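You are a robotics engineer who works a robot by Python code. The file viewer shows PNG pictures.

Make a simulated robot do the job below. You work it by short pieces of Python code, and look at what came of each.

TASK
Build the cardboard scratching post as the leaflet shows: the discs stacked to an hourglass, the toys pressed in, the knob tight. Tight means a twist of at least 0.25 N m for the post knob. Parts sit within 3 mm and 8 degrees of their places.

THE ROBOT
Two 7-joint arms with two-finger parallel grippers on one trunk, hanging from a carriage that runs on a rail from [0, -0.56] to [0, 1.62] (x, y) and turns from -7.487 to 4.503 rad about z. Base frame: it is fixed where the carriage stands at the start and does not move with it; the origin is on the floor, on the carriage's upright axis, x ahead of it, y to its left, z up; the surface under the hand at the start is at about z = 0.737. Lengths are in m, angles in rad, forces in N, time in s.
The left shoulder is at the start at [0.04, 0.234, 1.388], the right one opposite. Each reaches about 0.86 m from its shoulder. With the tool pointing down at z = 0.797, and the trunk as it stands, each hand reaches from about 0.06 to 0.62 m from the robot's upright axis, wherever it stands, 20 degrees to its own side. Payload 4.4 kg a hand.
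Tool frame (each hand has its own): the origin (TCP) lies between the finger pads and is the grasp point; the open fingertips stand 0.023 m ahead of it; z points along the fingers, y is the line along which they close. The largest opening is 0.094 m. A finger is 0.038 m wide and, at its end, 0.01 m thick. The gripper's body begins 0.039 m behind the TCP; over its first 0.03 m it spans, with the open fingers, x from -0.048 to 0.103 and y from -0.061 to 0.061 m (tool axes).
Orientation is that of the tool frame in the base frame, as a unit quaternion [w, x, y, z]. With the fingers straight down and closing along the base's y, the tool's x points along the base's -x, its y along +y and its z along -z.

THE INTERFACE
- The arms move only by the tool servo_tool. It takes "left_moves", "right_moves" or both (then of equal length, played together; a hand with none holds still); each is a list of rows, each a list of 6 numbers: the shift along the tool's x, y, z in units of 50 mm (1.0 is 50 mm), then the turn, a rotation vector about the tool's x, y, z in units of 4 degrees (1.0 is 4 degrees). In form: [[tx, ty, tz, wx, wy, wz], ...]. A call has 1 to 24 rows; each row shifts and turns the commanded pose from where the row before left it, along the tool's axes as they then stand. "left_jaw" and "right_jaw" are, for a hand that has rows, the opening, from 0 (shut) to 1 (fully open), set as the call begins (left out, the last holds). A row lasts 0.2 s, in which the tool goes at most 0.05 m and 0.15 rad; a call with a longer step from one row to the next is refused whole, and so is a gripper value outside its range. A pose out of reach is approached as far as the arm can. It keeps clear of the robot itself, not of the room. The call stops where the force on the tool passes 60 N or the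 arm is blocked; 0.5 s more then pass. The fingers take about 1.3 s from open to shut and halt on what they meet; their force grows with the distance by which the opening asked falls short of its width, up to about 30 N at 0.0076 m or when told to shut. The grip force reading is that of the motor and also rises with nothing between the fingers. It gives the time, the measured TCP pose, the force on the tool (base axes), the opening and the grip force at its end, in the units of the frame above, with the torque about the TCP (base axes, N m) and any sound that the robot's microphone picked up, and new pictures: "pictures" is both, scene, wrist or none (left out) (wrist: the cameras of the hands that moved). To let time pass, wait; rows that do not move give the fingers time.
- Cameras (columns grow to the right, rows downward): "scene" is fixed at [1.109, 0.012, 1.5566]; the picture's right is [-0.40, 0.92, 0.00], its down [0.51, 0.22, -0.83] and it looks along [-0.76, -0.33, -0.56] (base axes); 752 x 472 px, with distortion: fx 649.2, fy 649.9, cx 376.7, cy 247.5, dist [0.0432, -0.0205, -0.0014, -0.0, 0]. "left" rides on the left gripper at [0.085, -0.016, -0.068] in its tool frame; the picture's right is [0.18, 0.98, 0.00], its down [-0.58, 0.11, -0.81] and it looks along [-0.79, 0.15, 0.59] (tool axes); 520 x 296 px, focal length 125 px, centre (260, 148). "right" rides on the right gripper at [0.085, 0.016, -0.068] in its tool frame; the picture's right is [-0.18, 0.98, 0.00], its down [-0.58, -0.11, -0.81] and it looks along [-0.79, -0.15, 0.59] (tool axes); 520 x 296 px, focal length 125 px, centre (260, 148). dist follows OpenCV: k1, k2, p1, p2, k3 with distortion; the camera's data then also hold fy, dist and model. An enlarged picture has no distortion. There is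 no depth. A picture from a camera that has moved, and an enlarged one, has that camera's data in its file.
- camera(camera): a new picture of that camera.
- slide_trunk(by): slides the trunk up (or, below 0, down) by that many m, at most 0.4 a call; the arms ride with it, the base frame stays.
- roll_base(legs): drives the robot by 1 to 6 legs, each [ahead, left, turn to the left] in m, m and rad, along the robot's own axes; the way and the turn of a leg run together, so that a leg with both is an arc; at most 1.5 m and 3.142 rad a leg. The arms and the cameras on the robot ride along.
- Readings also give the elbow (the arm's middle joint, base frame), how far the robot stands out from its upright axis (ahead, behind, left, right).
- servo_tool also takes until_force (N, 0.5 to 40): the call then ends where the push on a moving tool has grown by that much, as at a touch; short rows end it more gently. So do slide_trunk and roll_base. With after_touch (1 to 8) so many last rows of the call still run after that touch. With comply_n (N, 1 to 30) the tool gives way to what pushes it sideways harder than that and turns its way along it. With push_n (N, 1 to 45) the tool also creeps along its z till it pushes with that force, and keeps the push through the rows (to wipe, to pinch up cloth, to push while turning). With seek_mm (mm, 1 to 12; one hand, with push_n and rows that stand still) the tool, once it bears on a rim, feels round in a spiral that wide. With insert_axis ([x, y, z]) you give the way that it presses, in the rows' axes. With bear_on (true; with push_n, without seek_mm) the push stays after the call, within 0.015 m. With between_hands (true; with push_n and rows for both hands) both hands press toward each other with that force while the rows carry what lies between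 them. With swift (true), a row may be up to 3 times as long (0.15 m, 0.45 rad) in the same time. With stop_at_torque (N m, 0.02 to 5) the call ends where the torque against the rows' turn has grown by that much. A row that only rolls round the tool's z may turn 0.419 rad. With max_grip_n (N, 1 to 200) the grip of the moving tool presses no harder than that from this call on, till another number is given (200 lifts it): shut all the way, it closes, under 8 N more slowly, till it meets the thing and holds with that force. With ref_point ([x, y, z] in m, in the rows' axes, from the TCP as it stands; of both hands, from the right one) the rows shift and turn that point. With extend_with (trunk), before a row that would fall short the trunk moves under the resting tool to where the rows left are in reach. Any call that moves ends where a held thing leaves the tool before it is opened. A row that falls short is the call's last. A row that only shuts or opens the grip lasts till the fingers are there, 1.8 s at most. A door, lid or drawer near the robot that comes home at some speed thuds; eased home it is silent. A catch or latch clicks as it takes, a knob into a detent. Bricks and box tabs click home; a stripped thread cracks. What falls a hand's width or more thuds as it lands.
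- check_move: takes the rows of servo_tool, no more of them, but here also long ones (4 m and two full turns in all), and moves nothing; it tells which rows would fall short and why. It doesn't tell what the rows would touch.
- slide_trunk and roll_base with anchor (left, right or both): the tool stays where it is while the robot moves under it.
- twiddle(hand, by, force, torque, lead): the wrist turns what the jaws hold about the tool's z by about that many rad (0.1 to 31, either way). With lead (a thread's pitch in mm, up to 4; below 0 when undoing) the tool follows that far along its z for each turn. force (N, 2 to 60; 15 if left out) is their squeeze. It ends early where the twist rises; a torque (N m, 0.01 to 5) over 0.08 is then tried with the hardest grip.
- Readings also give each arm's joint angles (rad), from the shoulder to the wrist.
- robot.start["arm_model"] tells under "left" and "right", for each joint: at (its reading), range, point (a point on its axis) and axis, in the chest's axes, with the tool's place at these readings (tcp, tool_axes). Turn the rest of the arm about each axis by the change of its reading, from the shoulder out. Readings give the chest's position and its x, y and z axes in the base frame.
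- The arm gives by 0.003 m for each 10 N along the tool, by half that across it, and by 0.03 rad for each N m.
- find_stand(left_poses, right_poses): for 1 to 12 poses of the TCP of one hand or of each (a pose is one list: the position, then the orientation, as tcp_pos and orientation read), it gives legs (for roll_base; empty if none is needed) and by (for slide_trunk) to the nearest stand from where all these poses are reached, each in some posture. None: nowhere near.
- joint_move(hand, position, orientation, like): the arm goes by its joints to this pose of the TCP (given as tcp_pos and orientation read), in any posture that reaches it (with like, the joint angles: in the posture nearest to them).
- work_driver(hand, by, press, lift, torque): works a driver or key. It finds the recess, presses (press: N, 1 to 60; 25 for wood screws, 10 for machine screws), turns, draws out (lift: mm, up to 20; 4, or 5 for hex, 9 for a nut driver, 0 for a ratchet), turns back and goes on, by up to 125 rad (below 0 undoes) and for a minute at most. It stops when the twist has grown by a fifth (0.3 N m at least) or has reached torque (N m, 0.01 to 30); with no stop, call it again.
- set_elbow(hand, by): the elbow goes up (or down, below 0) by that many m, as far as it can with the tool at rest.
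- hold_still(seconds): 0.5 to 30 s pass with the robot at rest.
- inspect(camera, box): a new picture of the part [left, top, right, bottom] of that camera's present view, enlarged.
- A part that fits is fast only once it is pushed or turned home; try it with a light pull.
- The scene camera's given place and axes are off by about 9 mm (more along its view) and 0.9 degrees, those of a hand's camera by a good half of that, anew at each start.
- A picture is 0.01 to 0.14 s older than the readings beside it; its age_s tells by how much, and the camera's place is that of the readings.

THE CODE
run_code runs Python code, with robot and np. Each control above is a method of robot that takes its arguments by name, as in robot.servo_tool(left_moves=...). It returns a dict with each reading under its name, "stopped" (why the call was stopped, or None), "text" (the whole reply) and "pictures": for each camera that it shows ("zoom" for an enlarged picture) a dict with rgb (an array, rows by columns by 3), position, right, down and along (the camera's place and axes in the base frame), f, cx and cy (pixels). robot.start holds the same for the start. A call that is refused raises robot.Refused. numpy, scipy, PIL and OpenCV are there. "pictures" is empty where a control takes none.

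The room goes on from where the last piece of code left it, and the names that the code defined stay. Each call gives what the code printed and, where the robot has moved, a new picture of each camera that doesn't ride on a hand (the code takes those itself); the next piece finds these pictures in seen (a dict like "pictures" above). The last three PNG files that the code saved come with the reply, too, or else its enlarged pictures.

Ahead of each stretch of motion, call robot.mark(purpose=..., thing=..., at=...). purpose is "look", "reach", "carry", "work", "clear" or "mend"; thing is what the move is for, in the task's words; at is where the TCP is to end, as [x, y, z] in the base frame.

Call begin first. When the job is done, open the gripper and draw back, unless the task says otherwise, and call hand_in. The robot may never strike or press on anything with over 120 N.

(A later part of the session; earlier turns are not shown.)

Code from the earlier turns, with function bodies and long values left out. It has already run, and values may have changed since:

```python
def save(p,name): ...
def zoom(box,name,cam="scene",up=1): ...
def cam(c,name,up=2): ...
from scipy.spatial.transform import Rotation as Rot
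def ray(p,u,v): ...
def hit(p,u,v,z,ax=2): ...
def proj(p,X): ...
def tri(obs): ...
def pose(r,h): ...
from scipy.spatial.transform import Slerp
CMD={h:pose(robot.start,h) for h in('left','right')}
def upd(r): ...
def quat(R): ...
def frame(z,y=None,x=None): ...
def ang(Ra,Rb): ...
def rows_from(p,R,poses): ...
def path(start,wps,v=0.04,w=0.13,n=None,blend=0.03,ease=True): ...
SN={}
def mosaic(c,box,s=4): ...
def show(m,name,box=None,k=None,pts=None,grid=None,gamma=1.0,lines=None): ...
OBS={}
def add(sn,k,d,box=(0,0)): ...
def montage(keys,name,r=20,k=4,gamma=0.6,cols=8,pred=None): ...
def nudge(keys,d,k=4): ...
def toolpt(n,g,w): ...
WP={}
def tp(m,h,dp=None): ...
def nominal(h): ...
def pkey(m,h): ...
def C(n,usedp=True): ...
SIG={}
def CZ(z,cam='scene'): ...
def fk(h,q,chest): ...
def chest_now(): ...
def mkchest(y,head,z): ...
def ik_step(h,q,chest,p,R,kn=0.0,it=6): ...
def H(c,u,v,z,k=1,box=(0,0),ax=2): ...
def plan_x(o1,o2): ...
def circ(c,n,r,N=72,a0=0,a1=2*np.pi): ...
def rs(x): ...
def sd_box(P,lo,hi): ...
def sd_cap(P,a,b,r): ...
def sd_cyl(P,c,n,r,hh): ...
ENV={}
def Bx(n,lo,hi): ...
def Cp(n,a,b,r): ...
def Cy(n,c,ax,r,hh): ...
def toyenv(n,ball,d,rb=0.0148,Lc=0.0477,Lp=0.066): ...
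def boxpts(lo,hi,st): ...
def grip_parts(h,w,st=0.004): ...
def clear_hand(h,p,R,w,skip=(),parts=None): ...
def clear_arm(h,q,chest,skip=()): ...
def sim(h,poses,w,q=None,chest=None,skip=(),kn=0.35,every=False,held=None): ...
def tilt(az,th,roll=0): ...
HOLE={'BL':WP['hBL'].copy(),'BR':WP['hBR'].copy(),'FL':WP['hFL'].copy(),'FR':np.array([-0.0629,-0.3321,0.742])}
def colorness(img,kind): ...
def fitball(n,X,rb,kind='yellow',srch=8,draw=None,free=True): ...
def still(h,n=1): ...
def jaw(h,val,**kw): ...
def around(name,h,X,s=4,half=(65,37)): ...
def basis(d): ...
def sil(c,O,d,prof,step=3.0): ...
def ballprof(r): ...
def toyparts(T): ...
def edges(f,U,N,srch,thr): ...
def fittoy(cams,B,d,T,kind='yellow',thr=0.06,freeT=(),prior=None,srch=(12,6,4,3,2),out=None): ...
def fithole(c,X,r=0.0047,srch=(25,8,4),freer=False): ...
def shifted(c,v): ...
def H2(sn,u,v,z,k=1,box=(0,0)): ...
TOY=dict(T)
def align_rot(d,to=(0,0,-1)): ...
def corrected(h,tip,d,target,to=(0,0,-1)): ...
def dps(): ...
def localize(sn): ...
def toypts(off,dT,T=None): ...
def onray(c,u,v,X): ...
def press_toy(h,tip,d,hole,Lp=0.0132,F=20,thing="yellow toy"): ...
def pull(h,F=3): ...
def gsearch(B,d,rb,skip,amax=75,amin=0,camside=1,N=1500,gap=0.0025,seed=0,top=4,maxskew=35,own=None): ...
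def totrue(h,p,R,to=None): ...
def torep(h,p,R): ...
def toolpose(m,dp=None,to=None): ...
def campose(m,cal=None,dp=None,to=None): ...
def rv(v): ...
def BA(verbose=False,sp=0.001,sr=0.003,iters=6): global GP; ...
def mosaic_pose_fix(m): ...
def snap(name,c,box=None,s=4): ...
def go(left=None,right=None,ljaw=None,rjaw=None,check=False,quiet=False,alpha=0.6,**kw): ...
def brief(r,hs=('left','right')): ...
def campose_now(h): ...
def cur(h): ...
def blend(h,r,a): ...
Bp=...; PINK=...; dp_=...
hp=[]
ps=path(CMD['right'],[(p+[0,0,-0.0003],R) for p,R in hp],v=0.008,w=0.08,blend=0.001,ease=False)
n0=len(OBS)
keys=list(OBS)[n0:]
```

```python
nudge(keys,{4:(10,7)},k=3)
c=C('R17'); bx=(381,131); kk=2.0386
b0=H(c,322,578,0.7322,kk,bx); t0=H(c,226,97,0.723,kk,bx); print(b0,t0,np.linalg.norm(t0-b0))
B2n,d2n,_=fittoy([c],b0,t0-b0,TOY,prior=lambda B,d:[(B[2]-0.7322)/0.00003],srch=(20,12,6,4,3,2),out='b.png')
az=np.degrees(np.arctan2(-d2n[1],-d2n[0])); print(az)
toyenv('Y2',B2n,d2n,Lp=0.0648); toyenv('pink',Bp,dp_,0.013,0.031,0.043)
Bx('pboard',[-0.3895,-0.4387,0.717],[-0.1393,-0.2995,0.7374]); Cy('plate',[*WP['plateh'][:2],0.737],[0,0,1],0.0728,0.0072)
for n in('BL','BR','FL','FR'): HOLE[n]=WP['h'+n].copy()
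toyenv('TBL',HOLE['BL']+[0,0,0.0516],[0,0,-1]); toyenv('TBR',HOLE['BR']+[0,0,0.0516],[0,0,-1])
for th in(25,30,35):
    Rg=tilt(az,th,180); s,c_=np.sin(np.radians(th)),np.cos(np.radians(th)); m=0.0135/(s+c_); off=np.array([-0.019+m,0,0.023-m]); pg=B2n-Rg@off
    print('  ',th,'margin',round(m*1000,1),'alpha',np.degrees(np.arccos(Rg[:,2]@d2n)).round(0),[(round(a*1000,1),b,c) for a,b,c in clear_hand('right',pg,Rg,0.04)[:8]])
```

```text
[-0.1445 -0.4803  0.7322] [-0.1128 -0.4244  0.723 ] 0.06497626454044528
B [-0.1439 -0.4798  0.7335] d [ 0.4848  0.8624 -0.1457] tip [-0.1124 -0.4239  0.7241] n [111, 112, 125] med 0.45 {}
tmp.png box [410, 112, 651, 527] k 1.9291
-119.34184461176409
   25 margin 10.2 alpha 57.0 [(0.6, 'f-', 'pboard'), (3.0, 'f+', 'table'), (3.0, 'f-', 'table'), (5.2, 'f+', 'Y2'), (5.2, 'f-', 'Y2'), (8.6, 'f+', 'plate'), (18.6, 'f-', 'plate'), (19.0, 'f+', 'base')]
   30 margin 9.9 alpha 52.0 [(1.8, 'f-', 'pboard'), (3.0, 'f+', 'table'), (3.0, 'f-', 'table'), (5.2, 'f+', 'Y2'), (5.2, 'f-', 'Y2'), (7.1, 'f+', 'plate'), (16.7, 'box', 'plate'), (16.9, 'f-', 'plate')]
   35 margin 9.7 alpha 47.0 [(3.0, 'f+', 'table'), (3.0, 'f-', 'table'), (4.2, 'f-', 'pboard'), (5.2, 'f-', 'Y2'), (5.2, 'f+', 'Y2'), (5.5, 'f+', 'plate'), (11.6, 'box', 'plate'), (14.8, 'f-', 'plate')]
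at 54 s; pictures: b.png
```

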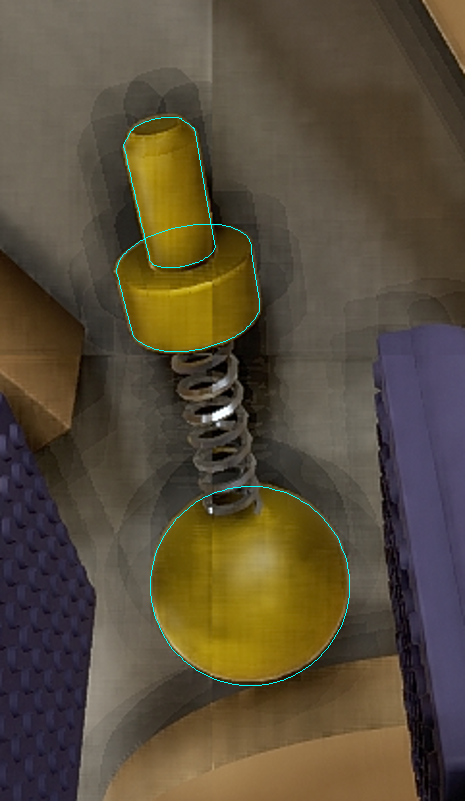

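```python
B2n=np.array([-0.1443,-0.4802,0.7325]); toyenv('Y2',B2n,d2n,Lp=0.0648)
Rg=tilt(az,35,180); m=0.0099; off=np.array([-0.019+m,0,0.023-m]); pg=B2n-Rg@off
ps=path(CMD['right'],[(pg+[0,0,0.019]+0.004*d2n,tilt(az,22,180)),(pg+[0,0,0.009],Rg)],v=0.02,blend=0.005,ease=False)
ps_b=[(pg+[0,0,0.004],Rg),(pg,Rg)]
q=sim('right',path(CMD['right'],ps+ps_b,v=0.004,w=0.04,blend=0.0001,ease=False),0.04)
r=go(right=ps,alpha=0.4)
r=go(right=ps_b,until_force=4,alpha=0.4)
snap('R18','right',[195,40,325,188])
B,d,_=fittoy([C('R18')],B2n,d2n,TOY,out='a.png'); p,R=toolpose(SN['R18']); print('ball in tool',R.T@(B-p),R.T@d)
```

```text
right 18 rows; ikerr 0.0000 maxdq 0.05 lim 0.58 q [ 0.51  0.61 -0.95  1.11  1.43 -1.42  1.02] elb [-0.351 -0.323  1.038] [(1.7, 'f+', 'table', 17), (1.7, 'f-', 'table', 17), (3.4, 'f-', 'pboard', 0), (4.1, 'f+', 'plate', 17), (5.2, 'f+', 'Y2', 13), (5.2, 'f-', 'Y2', 13), (10.3, 'box', 'plate', 17)]
right err mm [-0.4 -0.9  1.3] deg [-0.4  -0.08 -0.11]
t 55.1 stopped: None
  right [-0.1457 -0.4814  0.7587] z [ 0.281  0.494 -0.822] y [ 0.872 -0.49   0.004] F [1.0, 0.8, 0.6] M [0.02, 0.0, 0.0] w 0.04 g 0.1 elb [-0.3611, -0.3238, 1.0398] q [0.51, 0.63, -0.942, 1.168, 1.431, -1.428, 1.047]
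right err mm [0.7 0.5 1.3] deg [ 0.01  0.1  -0.08]
t 55.8 stopped: None
  right [-0.1443 -0.48    0.7496] z [ 0.281  0.5   -0.819] y [ 0.871 -0.492 -0.001] F [0.3, 0.1, 0.2] M [0.0, 0.01, 0.04] w 0.04 g 0.3 elb [-0.3531, -0.3207, 1.035] q [0.511, 0.609, -0.946, 1.124, 1.428, -1.424, 1.025]
B [-0.1432 -0.479   0.7336] d [ 0.4872  0.8615 -0.1434] tip [-0.1116 -0.4231  0.7243] n [199, 112, 86] med 0.32 {}
tmp.png box [142, 46, 388, 527] k 1.6648
ball in tool [-0.009  -0.0005  0.0135] [0.729  0.0019 0.6846]
at 56 s; pictures: scene, a.png
```

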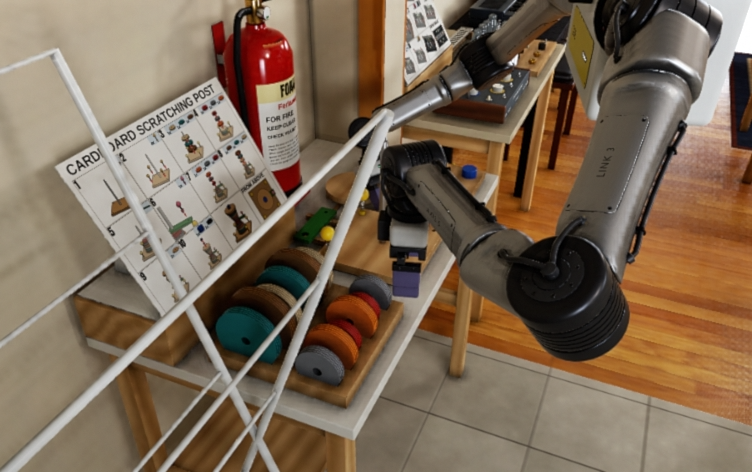

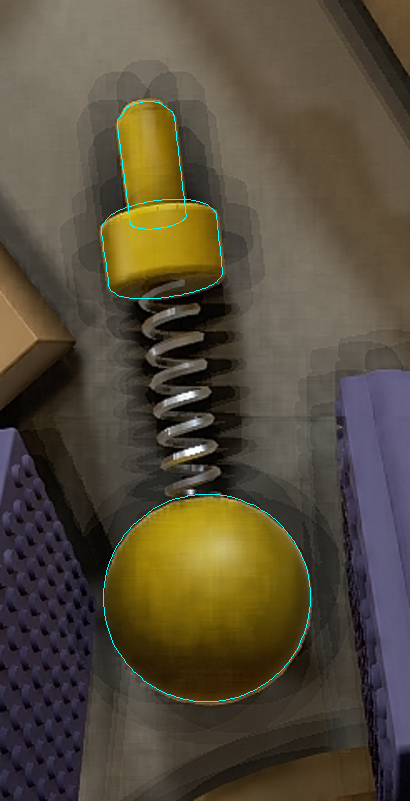

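```python
r=jaw('right',0.0)
snap('R19','right',[195,40,325,188])
B,d,_=fittoy([C('R19')],B,d,TOY); p,R=toolpose(SN['R19']); off=R.T@(B-p); dT=R.T@d; print('ball in tool',off,dT)
ENV.pop('Y2')
def upright(dT,azim):
    """tool orientation that points the held toy's pin down, the wrist toward azimuth azim"""
    up=-dT; hz=-(np.array([0,0,1.])-up*up[2]); hz/=np.linalg.norm(hz); Tm=np.stack([hz,np.cross(up,hz),up],1)
    a=np.radians(azim); Wm=np.array([[np.cos(a),-np.sin(a),0],[np.sin(a),np.cos(a),0],[0,0,1]]); return Wm@Tm.T
hn='FL'; pg,Rg=CMD['right']; Ri=upright(dT,108); pi_=HOLE[hn]+[0,0,TOY['s1']]-Ri@off
sl=Slerp([0,1],Rot.from_matrix([Rg,Ri])); mid=lambda t: sl(t).as_matrix()
ps=[(pg+[0,0,0.008],Rg)]+path((pg+[0,0,0.008],Rg),[(pg+[-0.005,0.005,0.055],mid(0.05)),(np.array([-0.125,-0.38,0.86]),mid(0.5)),(np.array([-0.02,-0.31,0.86]),mid(0.85)),(pi_+[-0.02,0.005,0.045],Ri),(pi_+[0,0,0.021],Ri)],blend=0.02)
q=sim('right',ps,0.028,held=toypts(off,dT)); sim('right',[(pi_,Ri)],0.028,q=q); go(right=ps,check=True)
```

```text
t 56.7 stopped: None
  right [-0.1442 -0.4802  0.7495] z [ 0.283  0.499 -0.819] y [ 0.871 -0.491  0.002] F [2.2, -0.1, 2.7] M [-0.03, -0.08, -0.03] w 0.0281 g 30.0 elb [-0.3526, -0.3227, 1.0386] q [0.51, 0.611, -0.946, 1.126, 1.429, -1.424, 1.023]
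B [-0.1436 -0.4795  0.7331] d [ 0.4797  0.8663 -0.1396] tip [-0.1125 -0.4234  0.724 ] n [190, 116, 83] med 0.39 {}
ball in tool [-0.0089 -0.      0.0138] [ 0.7311 -0.0072  0.6822]
right 17 rows; ikerr 0.0000 maxdq 0.20 lim 0.29 q [ 0.21  0.26 -1.31  1.8  -0.53 -1.38  1.36] elb [-0.254 -0.202  0.949] [(8.4, 'held', 'base', 16), (8.8, 'held', 'table', 0), (9.1, 'f+', 'plate', 0), (9.7, 'held', 'pboard', 0), (10.2, 'f+', 'table', 0), (10.2, 'f-', 'table', 0), (11.9, 'f-', 'pboard', 0)]
right 1 rows; ikerr 0.0000 maxdq 0.07 lim 0.65 q [ 0.18  0.25 -1.28  1.73 -0.56 -1.32  1.37] elb [-0.252 -0.192  0.946] [(25.4, 'f-', 'base', 0), (25.6, 'f+', 'base', 0), (50.6, 'f-', 'table', 0), (50.8, 'f+', 'table', 0), (66.9, 'body', 'base', 0), (69.0, 'cam', 'table', 0), (76.0, 'f+', 'rack', 0)]
every row is in reach
at 57 s; pictures: scene, 280_zoom.png, 281_zoom.png
```

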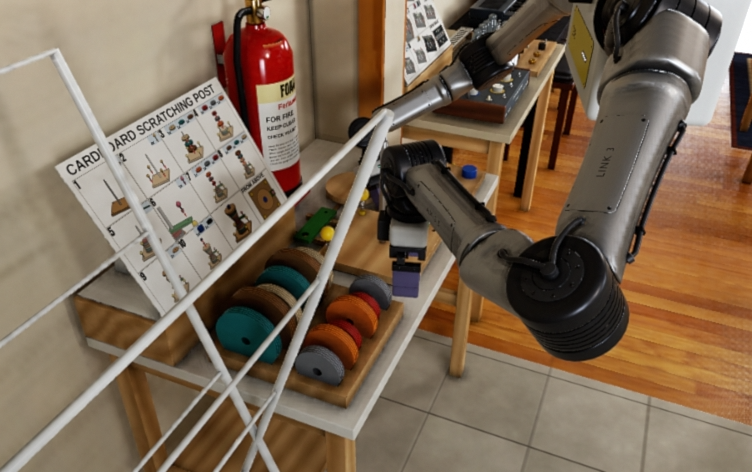

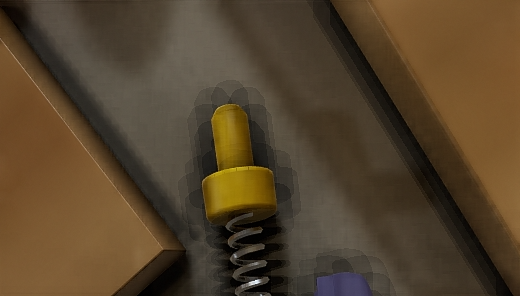

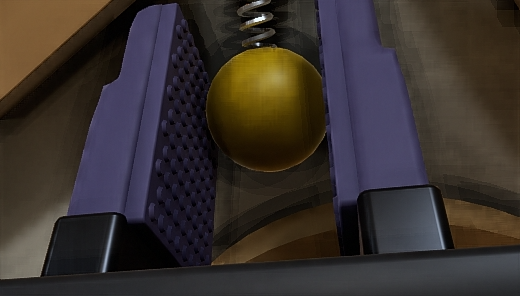

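```python
def only(*names): return [n for n in ENV if n not in names]
sim('right',ps,0.028,held=toypts(off,dT),skip=only('post','TBR','TBL','pink'))
robot.mark(purpose="carry",thing="yellow toy",at=pi_.tolist())
r=go(right=ps)
around('R20','right',HOLE[hn]+[0,0,0.035],6,(43,49)); around('L20','left',HOLE[hn]+[0,0,0.03],5,(52,29))
for s,f in(('R20','a.png'),('L20','b.png')): show(s,f,k=1.6,pts=proj(C(s),[HOLE[hn]]),gamma=0.8)
```

```text
right 17 rows; ikerr 0.0000 maxdq 0.20 lim 0.29 q [ 0.21  0.26 -1.31  1.8  -0.53 -1.38  1.36] elb [-0.254 -0.202  0.949] [(27.1, 'body', 'TBR', 0), (43.1, 'held', 'pink', 5), (43.4, 'f+', 'TBR', 0), (52.7, 'cam', 'TBR', 0), (63.7, 'held', 'TBR', 0), (69.1, 'f-', 'post', 13), (71.2, 'neck', 'TBR', 0)]
right err mm [-1.7 -0.3 -1.7] deg [-0.1  -0.02 -0.05]
t 60.6 stopped: None
  right [ 0.1072 -0.316   0.8168] z [ 0.227 -0.696 -0.682] y [0.953 0.302 0.008] F [0.3, -1.0, -0.1] M [-0.02, -0.01, 0.0] w 0.0281 g 30.0 elb [-0.2488, -0.2445, 0.9639] q [0.339, 0.284, -1.459, 1.799, -0.45, -1.452, 1.487]
a.png box [0, 0, 520, 588] k 1.6
b.png box [0, 0, 520, 296] k 1.6
at 61 s; pictures: scene, a.png, b.png
```

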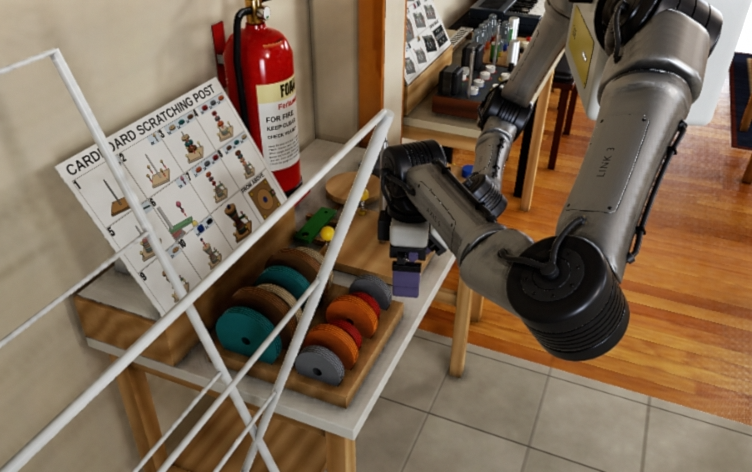

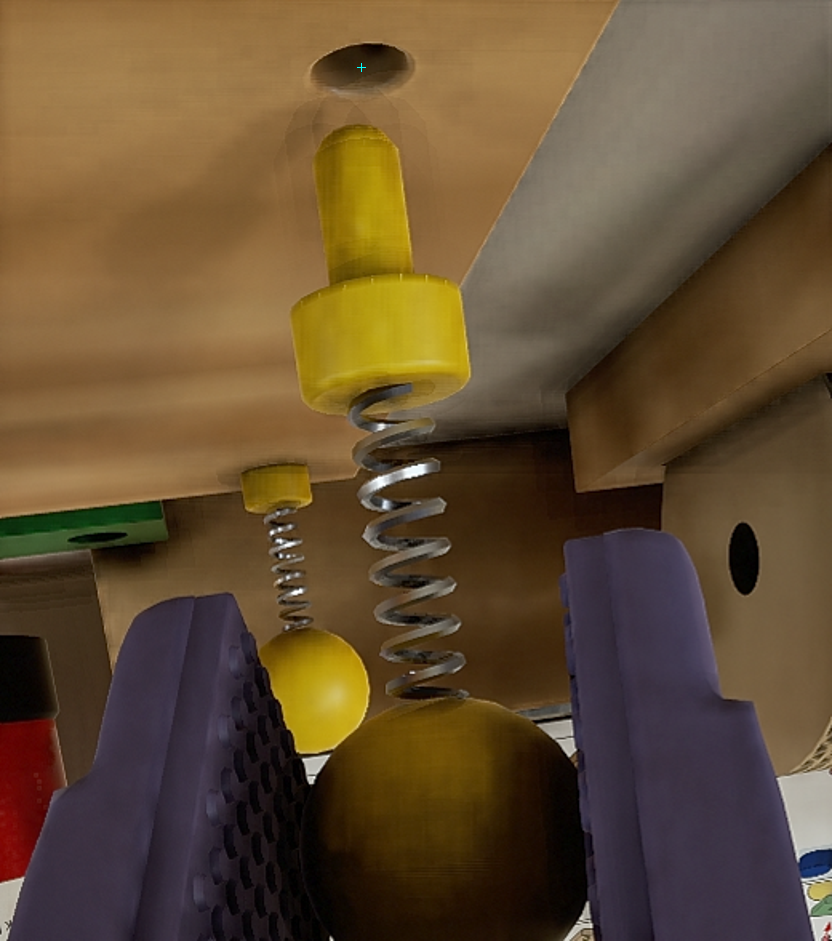

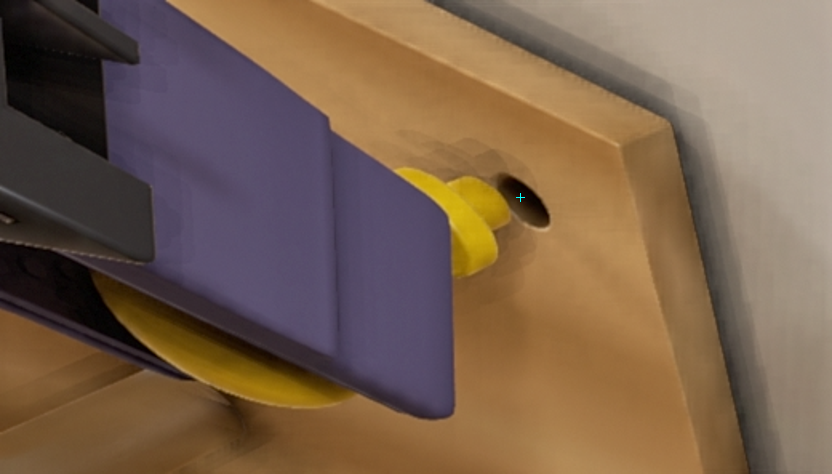

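```python
add('R20',1.6,{'hFL':(362,68.5)}); add('L20',1.6,{'hFL':(523,201)})
cR=onray(C('R20'),*OBS[('R20','hFL')],HOLE[hn]); cL=onray(C('L20'),*OBS[('L20','hFL')],HOLE[hn])
p,R=toolpose(SN['R20'])
B,d,_=fittoy([cR,cL],p+R@off,R@dT,TOY,out='a.png')
tip=B+d*TOY['sp']; print((tip-HOLE[hn])*1000)
B_,d_,_=fittoy([cR],B,d,TOY); print('own camera only',(B_+d_*TOY['sp']-HOLE[hn])*1000)
```

```text
B [ 0.1119 -0.3297  0.8141] d [-0.0006 -0.0033 -1.    ] tip [ 0.1118 -0.3299  0.7493] n [103, 111, 104, 55, 55, 65] med 0.64 {}
tmp.png box [122, 19, 435, 588] k 1.4083
tmp.png box [0, 45, 378, 296] k 1.8472
[-1.9376  0.9772  6.4574]
B [ 0.112  -0.3314  0.8142] d [-0.0044  0.0346 -0.9994] tip [ 0.1117 -0.3291  0.7494] n [104, 115, 104] med 0.37 {}
own camera only [-2.018   1.7426  6.5051]
at 61 s; pictures: a.png
```

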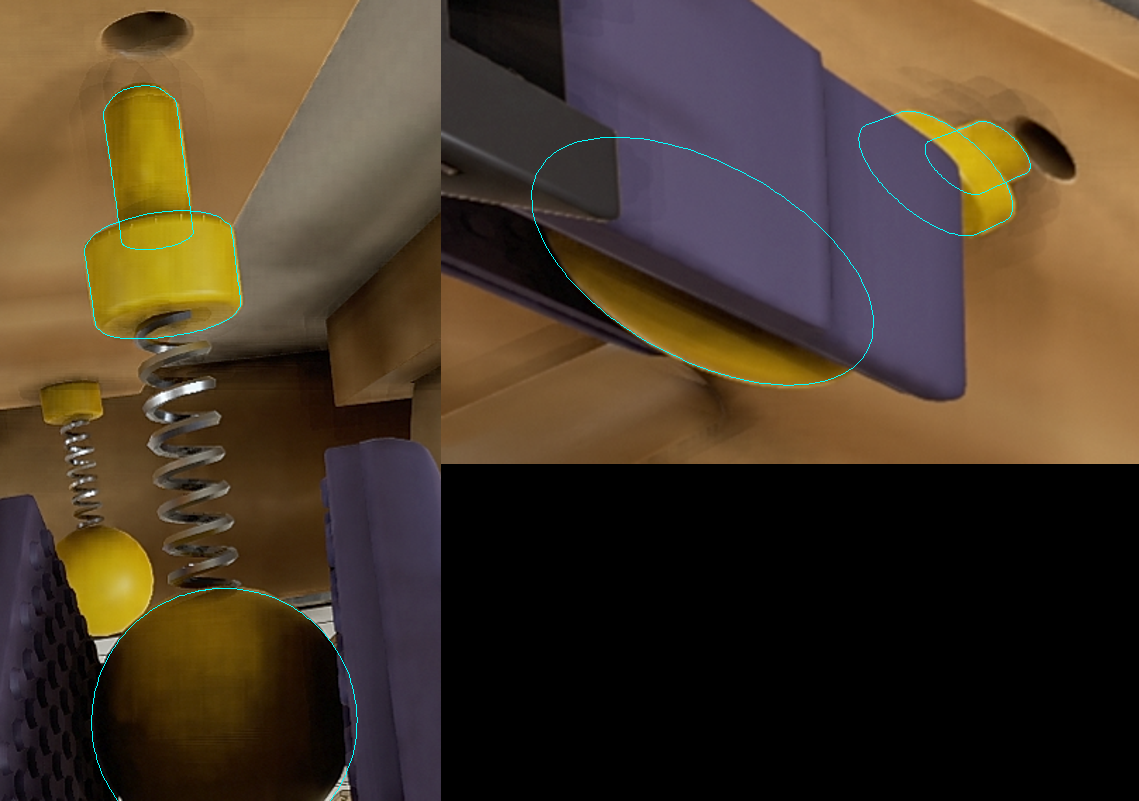

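```python
r=press_toy('right',tip,d,HOLE[hn])
if 'snap' in r['text']: r=pull('right')
around('R21','right',HOLE[hn]+[0,0,0.025],6,(43,49)); show('R21','a.png',k=1.4,gamma=0.8)
```

```text
right err mm [ 2.9 -0.6 22.1] deg [-0.17 -0.19 -0.05]
t 62.2 stopped: stopped in row 6 (right hand): the force on the tool changed by as much as was asked; the commanded pose now l
  right [ 0.1124 -0.3182  0.8113] z [ 0.227 -0.697 -0.681] y [0.954 0.3   0.011] F [0.5, 0.5, 1.9] M [0.03, -0.03, -0.02] w 0.0281 g 29.5 elb [-0.2466, -0.2415, 0.9578] q [0.33, 0.272, -1.45, 1.772, -0.456, -1.429, 1.491]
sank [-2.8542  0.6186  3.1197]
a.png box [0, 0, 520, 587] k 1.4
at 62 s; pictures: scene, a.png
```

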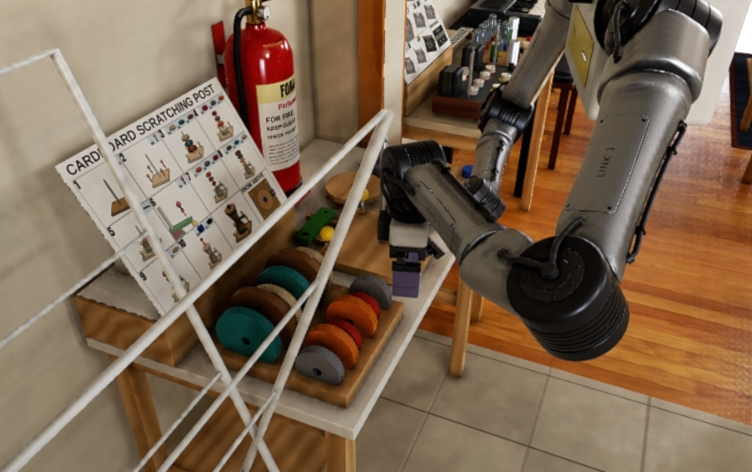

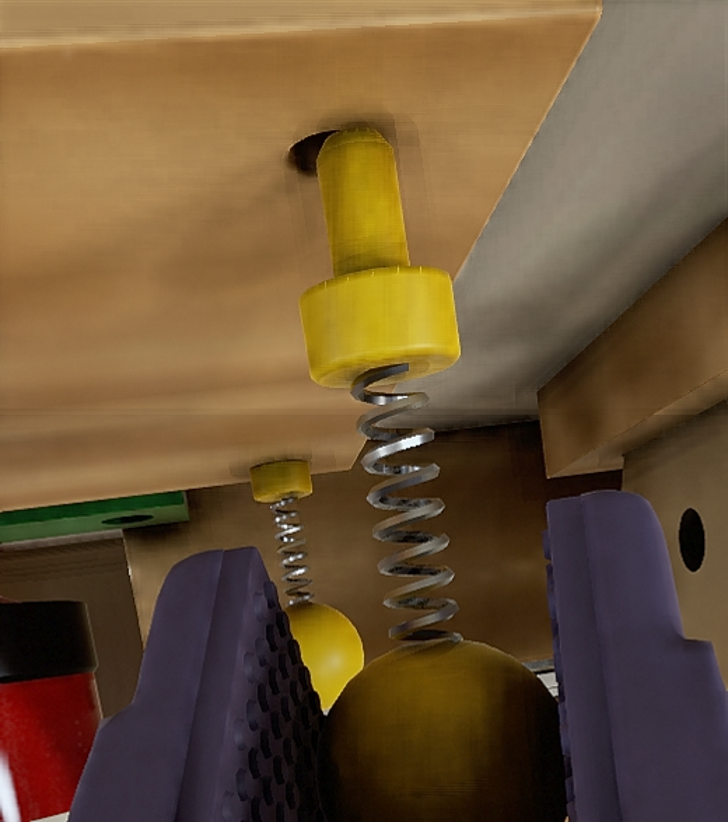

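```python
around('L21','left',HOLE[hn]+[0,0,0.03],5,(52,29))
cL=onray(C('L21'),523/1.6,201/1.6,HOLE[hn]); print(SN['L21']['cx']-SN['L20']['cx'],SN['L21']['cy']-SN['L20']['cy'])
uvL=OBS[('L20','hFL')]+[SN['L21']['cx']-SN['L20']['cx'],SN['L21']['cy']-SN['L20']['cy']]; cL=onray(C('L21'),*uvL,HOLE[hn])
cR=onray(C('R21'),333/1.4,153/1.4,HOLE[hn]); p,R=toolpose(SN['R21'])
B,d,_=fittoy([cR,cL],p+R@off,R@dT,TOY,out='a.png'); tip=B+d*TOY['sp']; print((tip-HOLE[hn])*1000)
robot.mark(purpose="mend",thing="yellow toy",at=(CMD['right'][0]-(tip-HOLE[hn])).tolist())
tg=corrected('right',tip,d,HOLE[hn]+[0,0,0.002]); p,R=CMD['right']
r=go(right=[(p+[0,0,0.002],R),tg],alpha=0.0)
around('R22','right',HOLE[hn]+[0,0,0.03],6,(43,49)); around('L22','left',HOLE[hn]+[0,0,0.03],5,(52,29))
for s,f in(('R22','b.png'),('L22','c.png')): show(s,f,k=1.6,pts=proj(C(s),[HOLE[hn]]),gamma=0.8)
```

```text
1.0 1.5
B [ 0.1173 -0.3316  0.8058] d [-0.0155 -0.0251 -0.9996] tip [ 0.1163 -0.3332  0.741 ] n [63, 33, 106, 14, 0, 14] med 0.44 {}
tmp.png box [156, 31, 476, 587] k 1.4391
tmp.png box [52, 58, 415, 296] k 1.9267
[ 2.5647 -2.3079 -1.9041]
right err mm [-2.5 -0.2  0.2] deg [-0.18  0.48 -0.04]
t 63.0 stopped: None
  right [ 0.1058 -0.3174  0.814 ] z [ 0.233 -0.681 -0.694] y [0.953 0.301 0.024] F [0.3, -0.3, -0.5] M [0.02, -0.01, 0.01] w 0.0281 g 29.9 elb [-0.2551, -0.2426, 0.9595] q [0.328, 0.29, -1.44, 1.803, -0.433, -1.431, 1.482]
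b.png box [0, 0, 520, 588] k 1.6
c.png box [0, 0, 520, 296] k 1.6
at 63 s; pictures: scene, a.png, b.png, c.png
```

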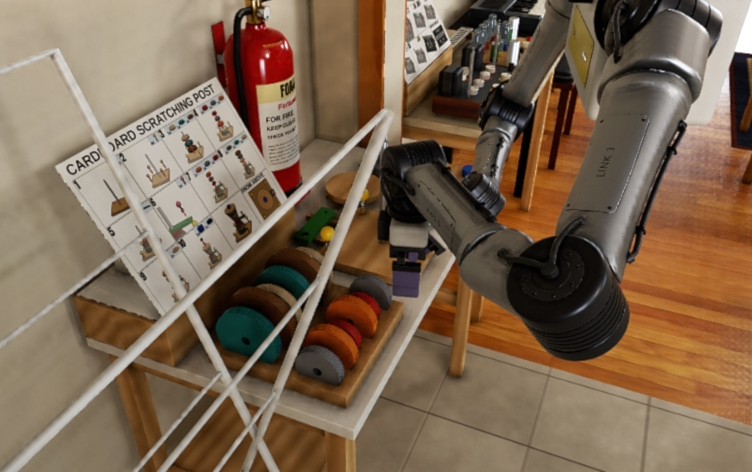

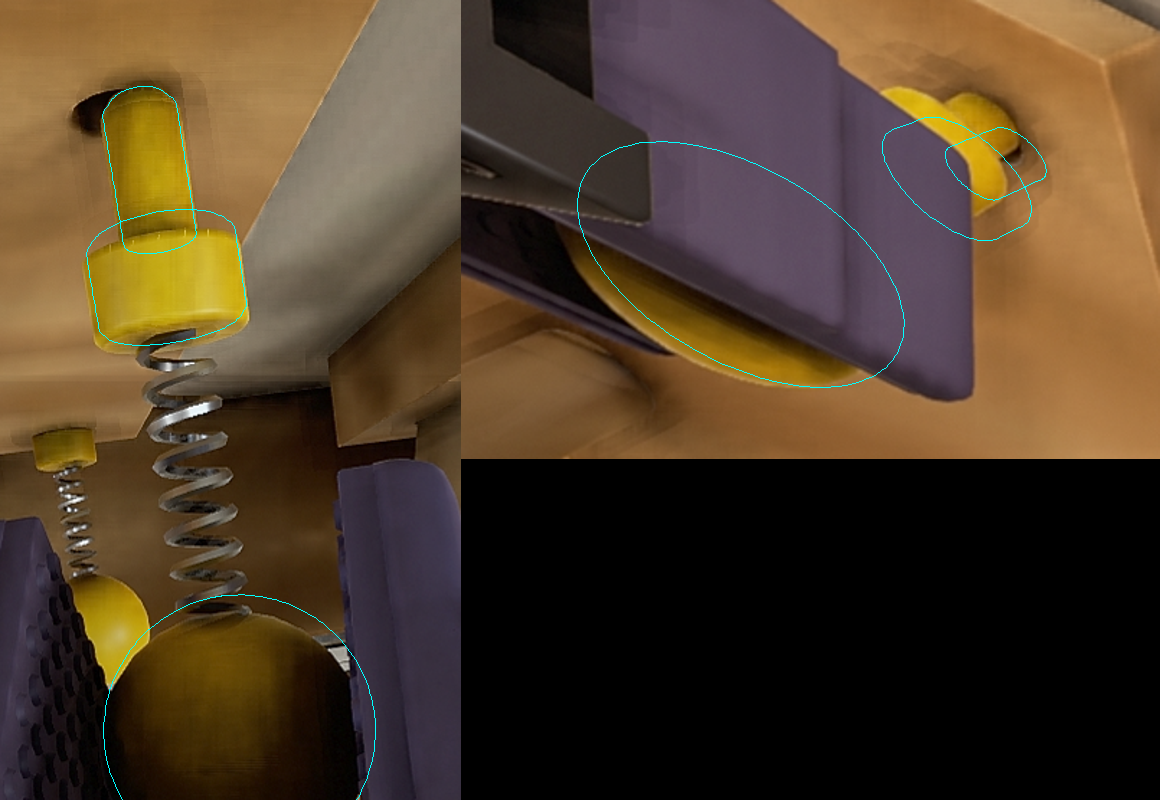

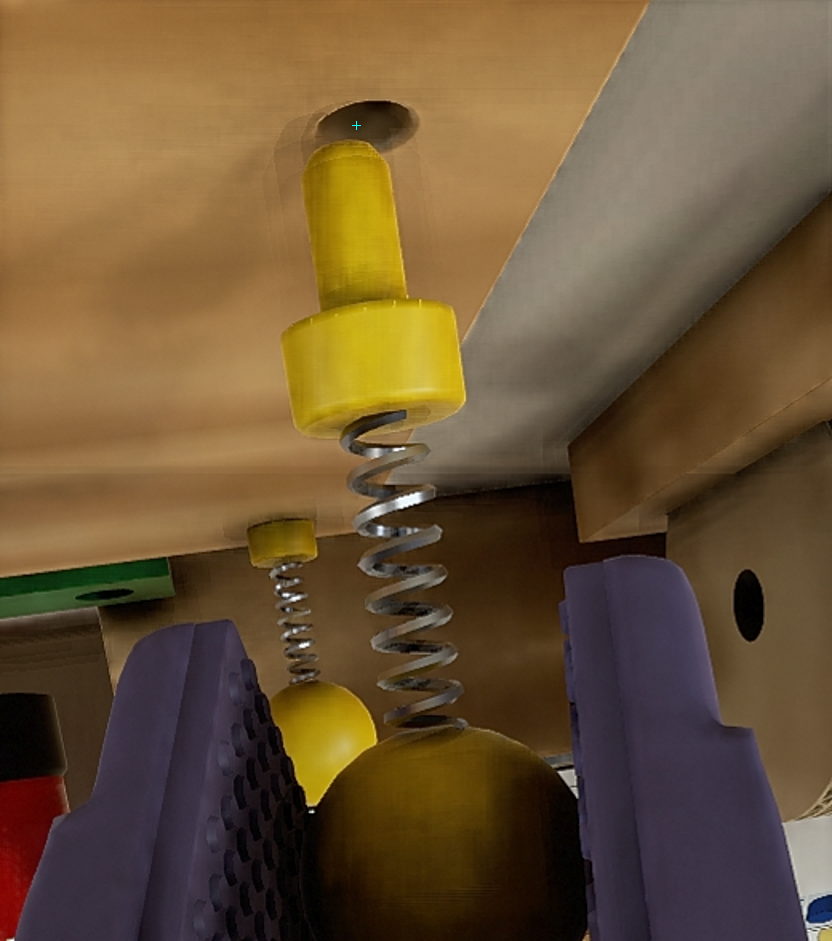

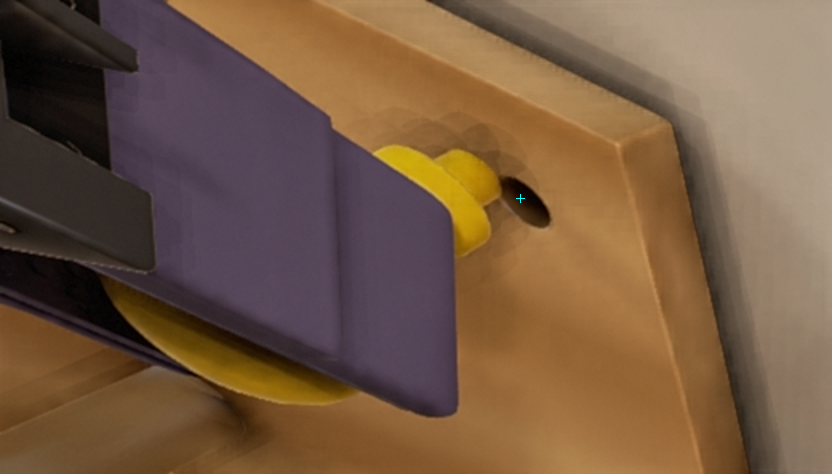

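```python
add('R22',1.6,{'hFL':(367,126)}); add('L22',1.6,{'hFL':(523.5,201)})
def toy_offset(sR,sO,key,hole,off,dT,T,kind='yellow',thr=0.06,out='a.png'):
    c0=C(sR,False); cR=onray(c0,*OBS[(sR,key)],hole); cams=[cR]
    if sO: cams.append(onray(C(sO),*OBS[(sO,key)],hole))
    p,R=toolpose(SN[sR]); B=p+R@off+(cR['position']-c0['position'])
    B,d,_=fittoy(cams,B,R@dT,T,kind=kind,thr=thr,srch=(20,12,8,5,3,2),out=out); tip=B+d*T['sp']; print('tip-hole mm',((tip-hole)*1000).round(2)); return tip,d
tip,d=toy_offset('R22','L22','hFL',HOLE[hn],off,dT,TOY)
print(cur('right')[0],CMD['right'][0])
```

```text
B [ 0.1106 -0.3305  0.812 ] d [-0.0048  0.0624 -0.998 ] tip [ 0.1103 -0.3265  0.7473] n [100, 96, 120, 56, 50, 52] med 0.45 {}
tmp.png box [115, 29, 435, 588] k 1.4312
tmp.png box [0, 31, 373, 296] k 1.8721
tip-hole mm [-3.45  4.39  4.41]
[ 0.1065 -0.3171  0.8143] [ 0.109  -0.3169  0.814 ]
at 63 s; pictures: a.png
```

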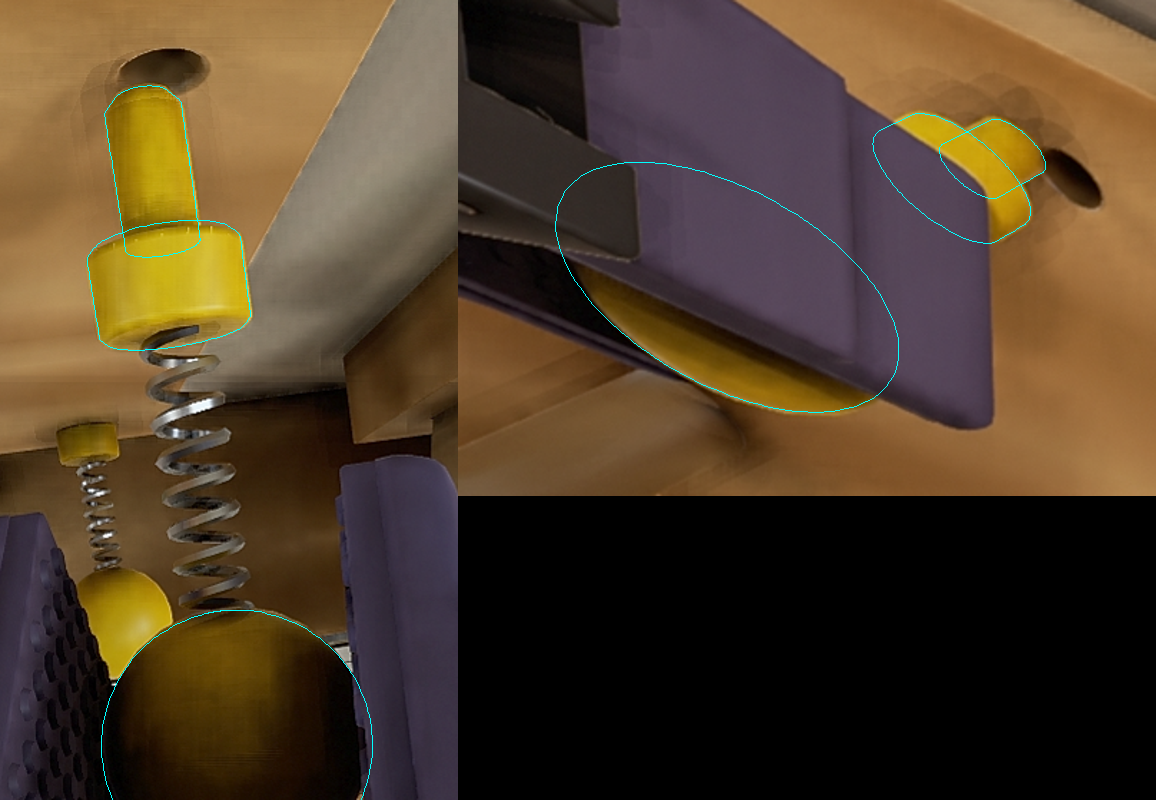

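```python
CMD['right']=cur('right'); p,R=toolpose(SN['R22']); dT=R.T@d
tg=corrected('right',tip,d,HOLE[hn]+[0,0,0.0018])
r=go(right=path(CMD['right'],[tg],n=2,ease=False),alpha=0.0)
around('R23','right',HOLE[hn]+[0,0,0.03],6,(43,49)); around('L23','left',HOLE[hn]+[0,0,0.03],5,(52,29))
for s,f in(('R23','b.png'),('L23','c.png')): show(s,f,k=1.6,pts=proj(C(s),[HOLE[hn]]),gamma=0.8)
```

```text
right err mm [-0.2  0.1 -0.6] deg [ 0.28 -0.07 -0.13]
t 63.6 stopped: None
  right [ 0.1097 -0.3181  0.8105] z [ 0.233 -0.721 -0.653] y [0.955 0.298 0.012] F [-0.7, 0.7, -0.7] M [0.04, 0.01, 0.02] w 0.0281 g 30.2 elb [-0.2506, -0.2365, 0.957] q [0.321, 0.278, -1.457, 1.77, -0.506, -1.422, 1.508]
b.png box [0, 0, 521, 588] k 1.6
c.png box [0, 0, 520, 296] k 1.6
at 64 s; pictures: scene, b.png, c.png
```

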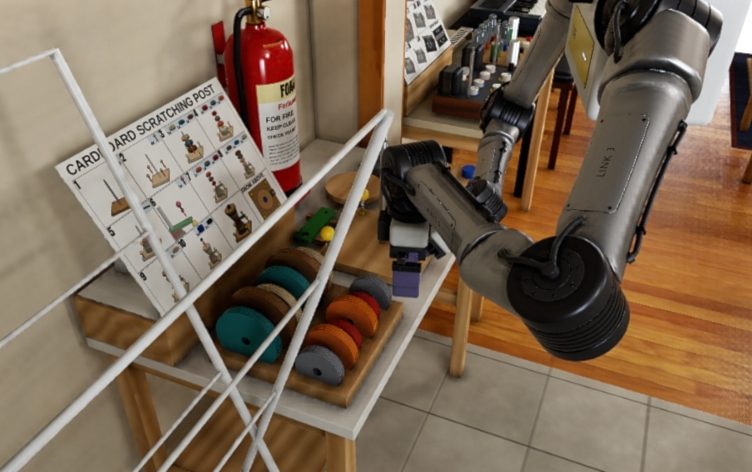

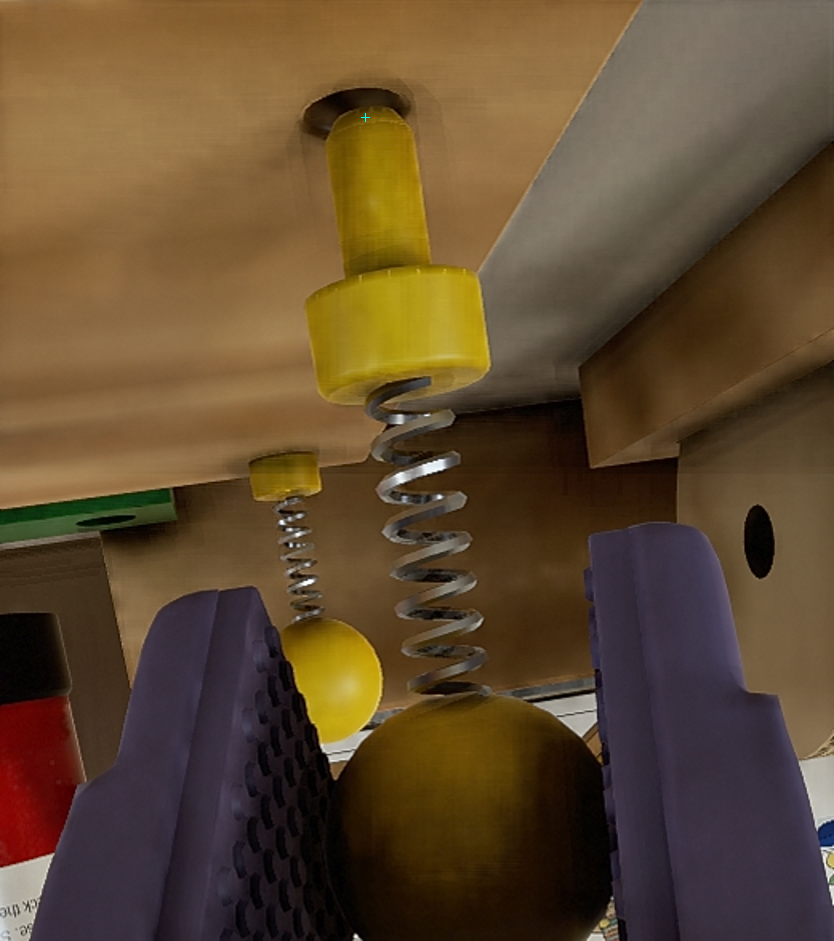

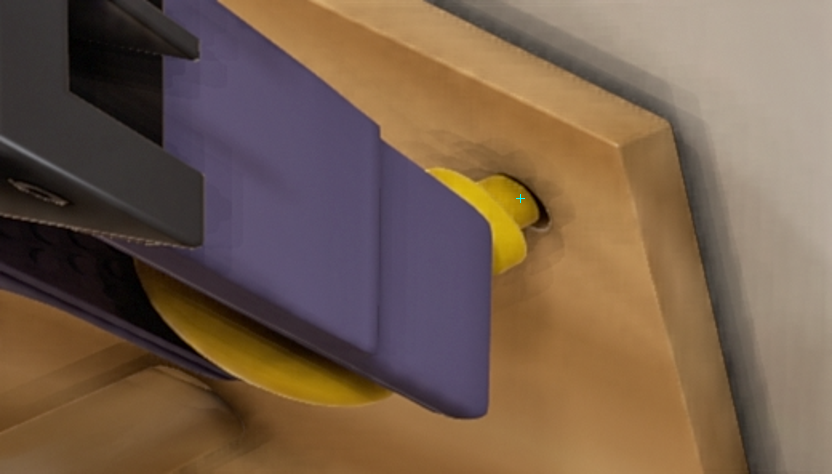

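```python
add('R23',1.6,{'hFL':(358.5,113.5)}); add('L23',1.6,{'hFL':(523.5,201)})
tip,d=toy_offset('R23','L23','hFL',HOLE[hn],off,dT,TOY)
def press_down(h,e,Lp=0.0132,F=20,gain=0.6,thing="yellow toy"):
    p,R=CMD[h]; p0=p-gain*np.array([e[0],e[1],0]); g=max(e[2],0)
    robot.mark(purpose="work",thing=thing,at=(p0-[0,0,Lp+g]).tolist())
    zs=[g*0.5,g+0.001,g+0.004,g+0.008,g+Lp,g+Lp+0.003,g+Lp+0.006,g+Lp+0.008,g+Lp+0.010]
    r=go(**{h:[(p0-[0,0,z],R) for z in zs]},until_force=F)
    q,Q=CMD[h]; CMD[h]=(np.array([p0[0],p0[1],q[2]]),R)
    print('sank',(p-q)*1000); return r
def pull(h,F=3):
    p,R=CMD[h]; z0=cur(h)[0][2]; r=go(**{h:[(p+[0,0,z],R) for z in(0.001,0.002,0.003,0.004)]},until_force=F); q=CMD[h][0]; CMD[h]=(np.array([p[0],p[1],q[2]]),R); print('rose',(q[2]-z0)*1000); return r
e=tip-HOLE[hn]
if np.linalg.norm(e[:2])<0.0011:
    r=press_down('right',e)
    if 'snap' in r['text']: r=pull('right')
    around('R24','right',HOLE[hn]+[0,0,0.025],6,(43,49)); show('R24','b.png',k=1.4,gamma=0.8)
```

```text
B [ 0.1142 -0.3304  0.8089] d [-0.0014  0.0093 -1.    ] tip [ 0.1141 -0.3298  0.744 ] n [101, 97, 106, 55, 27, 52] med 0.31 {}
tmp.png box [130, 7, 450, 588] k 1.3781
tmp.png box [22, 45, 397, 296] k 1.8628
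tip-hole mm [0.33 1.1  1.18]
at 64 s; pictures: a.png
```

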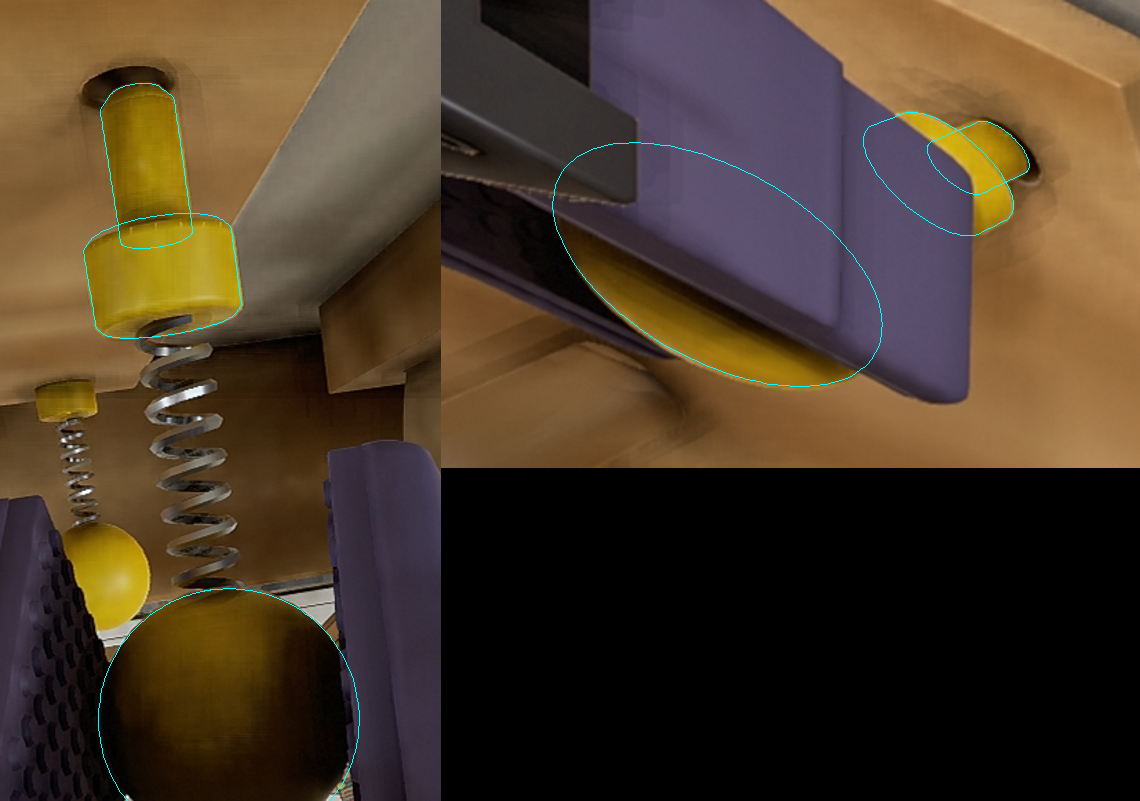

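```python
r=press_down('right',e,gain=0.9)
if 'snap' in r['text']: r=pull('right')
around('R24','right',HOLE[hn]+[0,0,0.025],6,(43,49)); show('R24','b.png',k=1.4,gamma=0.8)
```

```text
right err mm [0.8 1.7 9.1] deg [-0.22 -0.1  -0.05]
t 65.9 stopped: stopped in row 9 (right hand): the force on the tool changed by as much as was asked; the commanded pose now l
  right [ 0.1103 -0.3175  0.7965] z [ 0.235 -0.727 -0.646] y [0.954 0.299 0.01 ] F [-2.7, -0.9, 0.6] M [-0.06, -0.06, 0.01] w 0.0281 g 30.1 elb [-0.2469, -0.2331, 0.956] q [0.305, 0.271, -1.456, 1.719, -0.534, -1.384, 1.531]
['heard: snap']
sank [-0.5037 -0.7596 15.2743]
right err mm [ 0.2  1.9 -3.9] deg [ 0.08 -0.14 -0.04]
t 66.8 stopped: stopped in row 2 (right hand): the force on the tool changed by as much as was asked; the commanded pose now l
  right [ 0.1102 -0.3175  0.7966] z [ 0.237 -0.722 -0.65 ] y [0.953 0.302 0.013] F [-1.2, 1.9, 0.1] M [0.03, -0.03, 0.02] w 0.0281 g 29.6 elb [-0.2506, -0.2323, 0.9573] q [0.305, 0.271, -1.452, 1.721, -0.529, -1.382, 1.527]
rose 0.06368330973893777
b.png box [0, 0, 521, 588] k 1.4
at 67 s; pictures: scene, b.png
```

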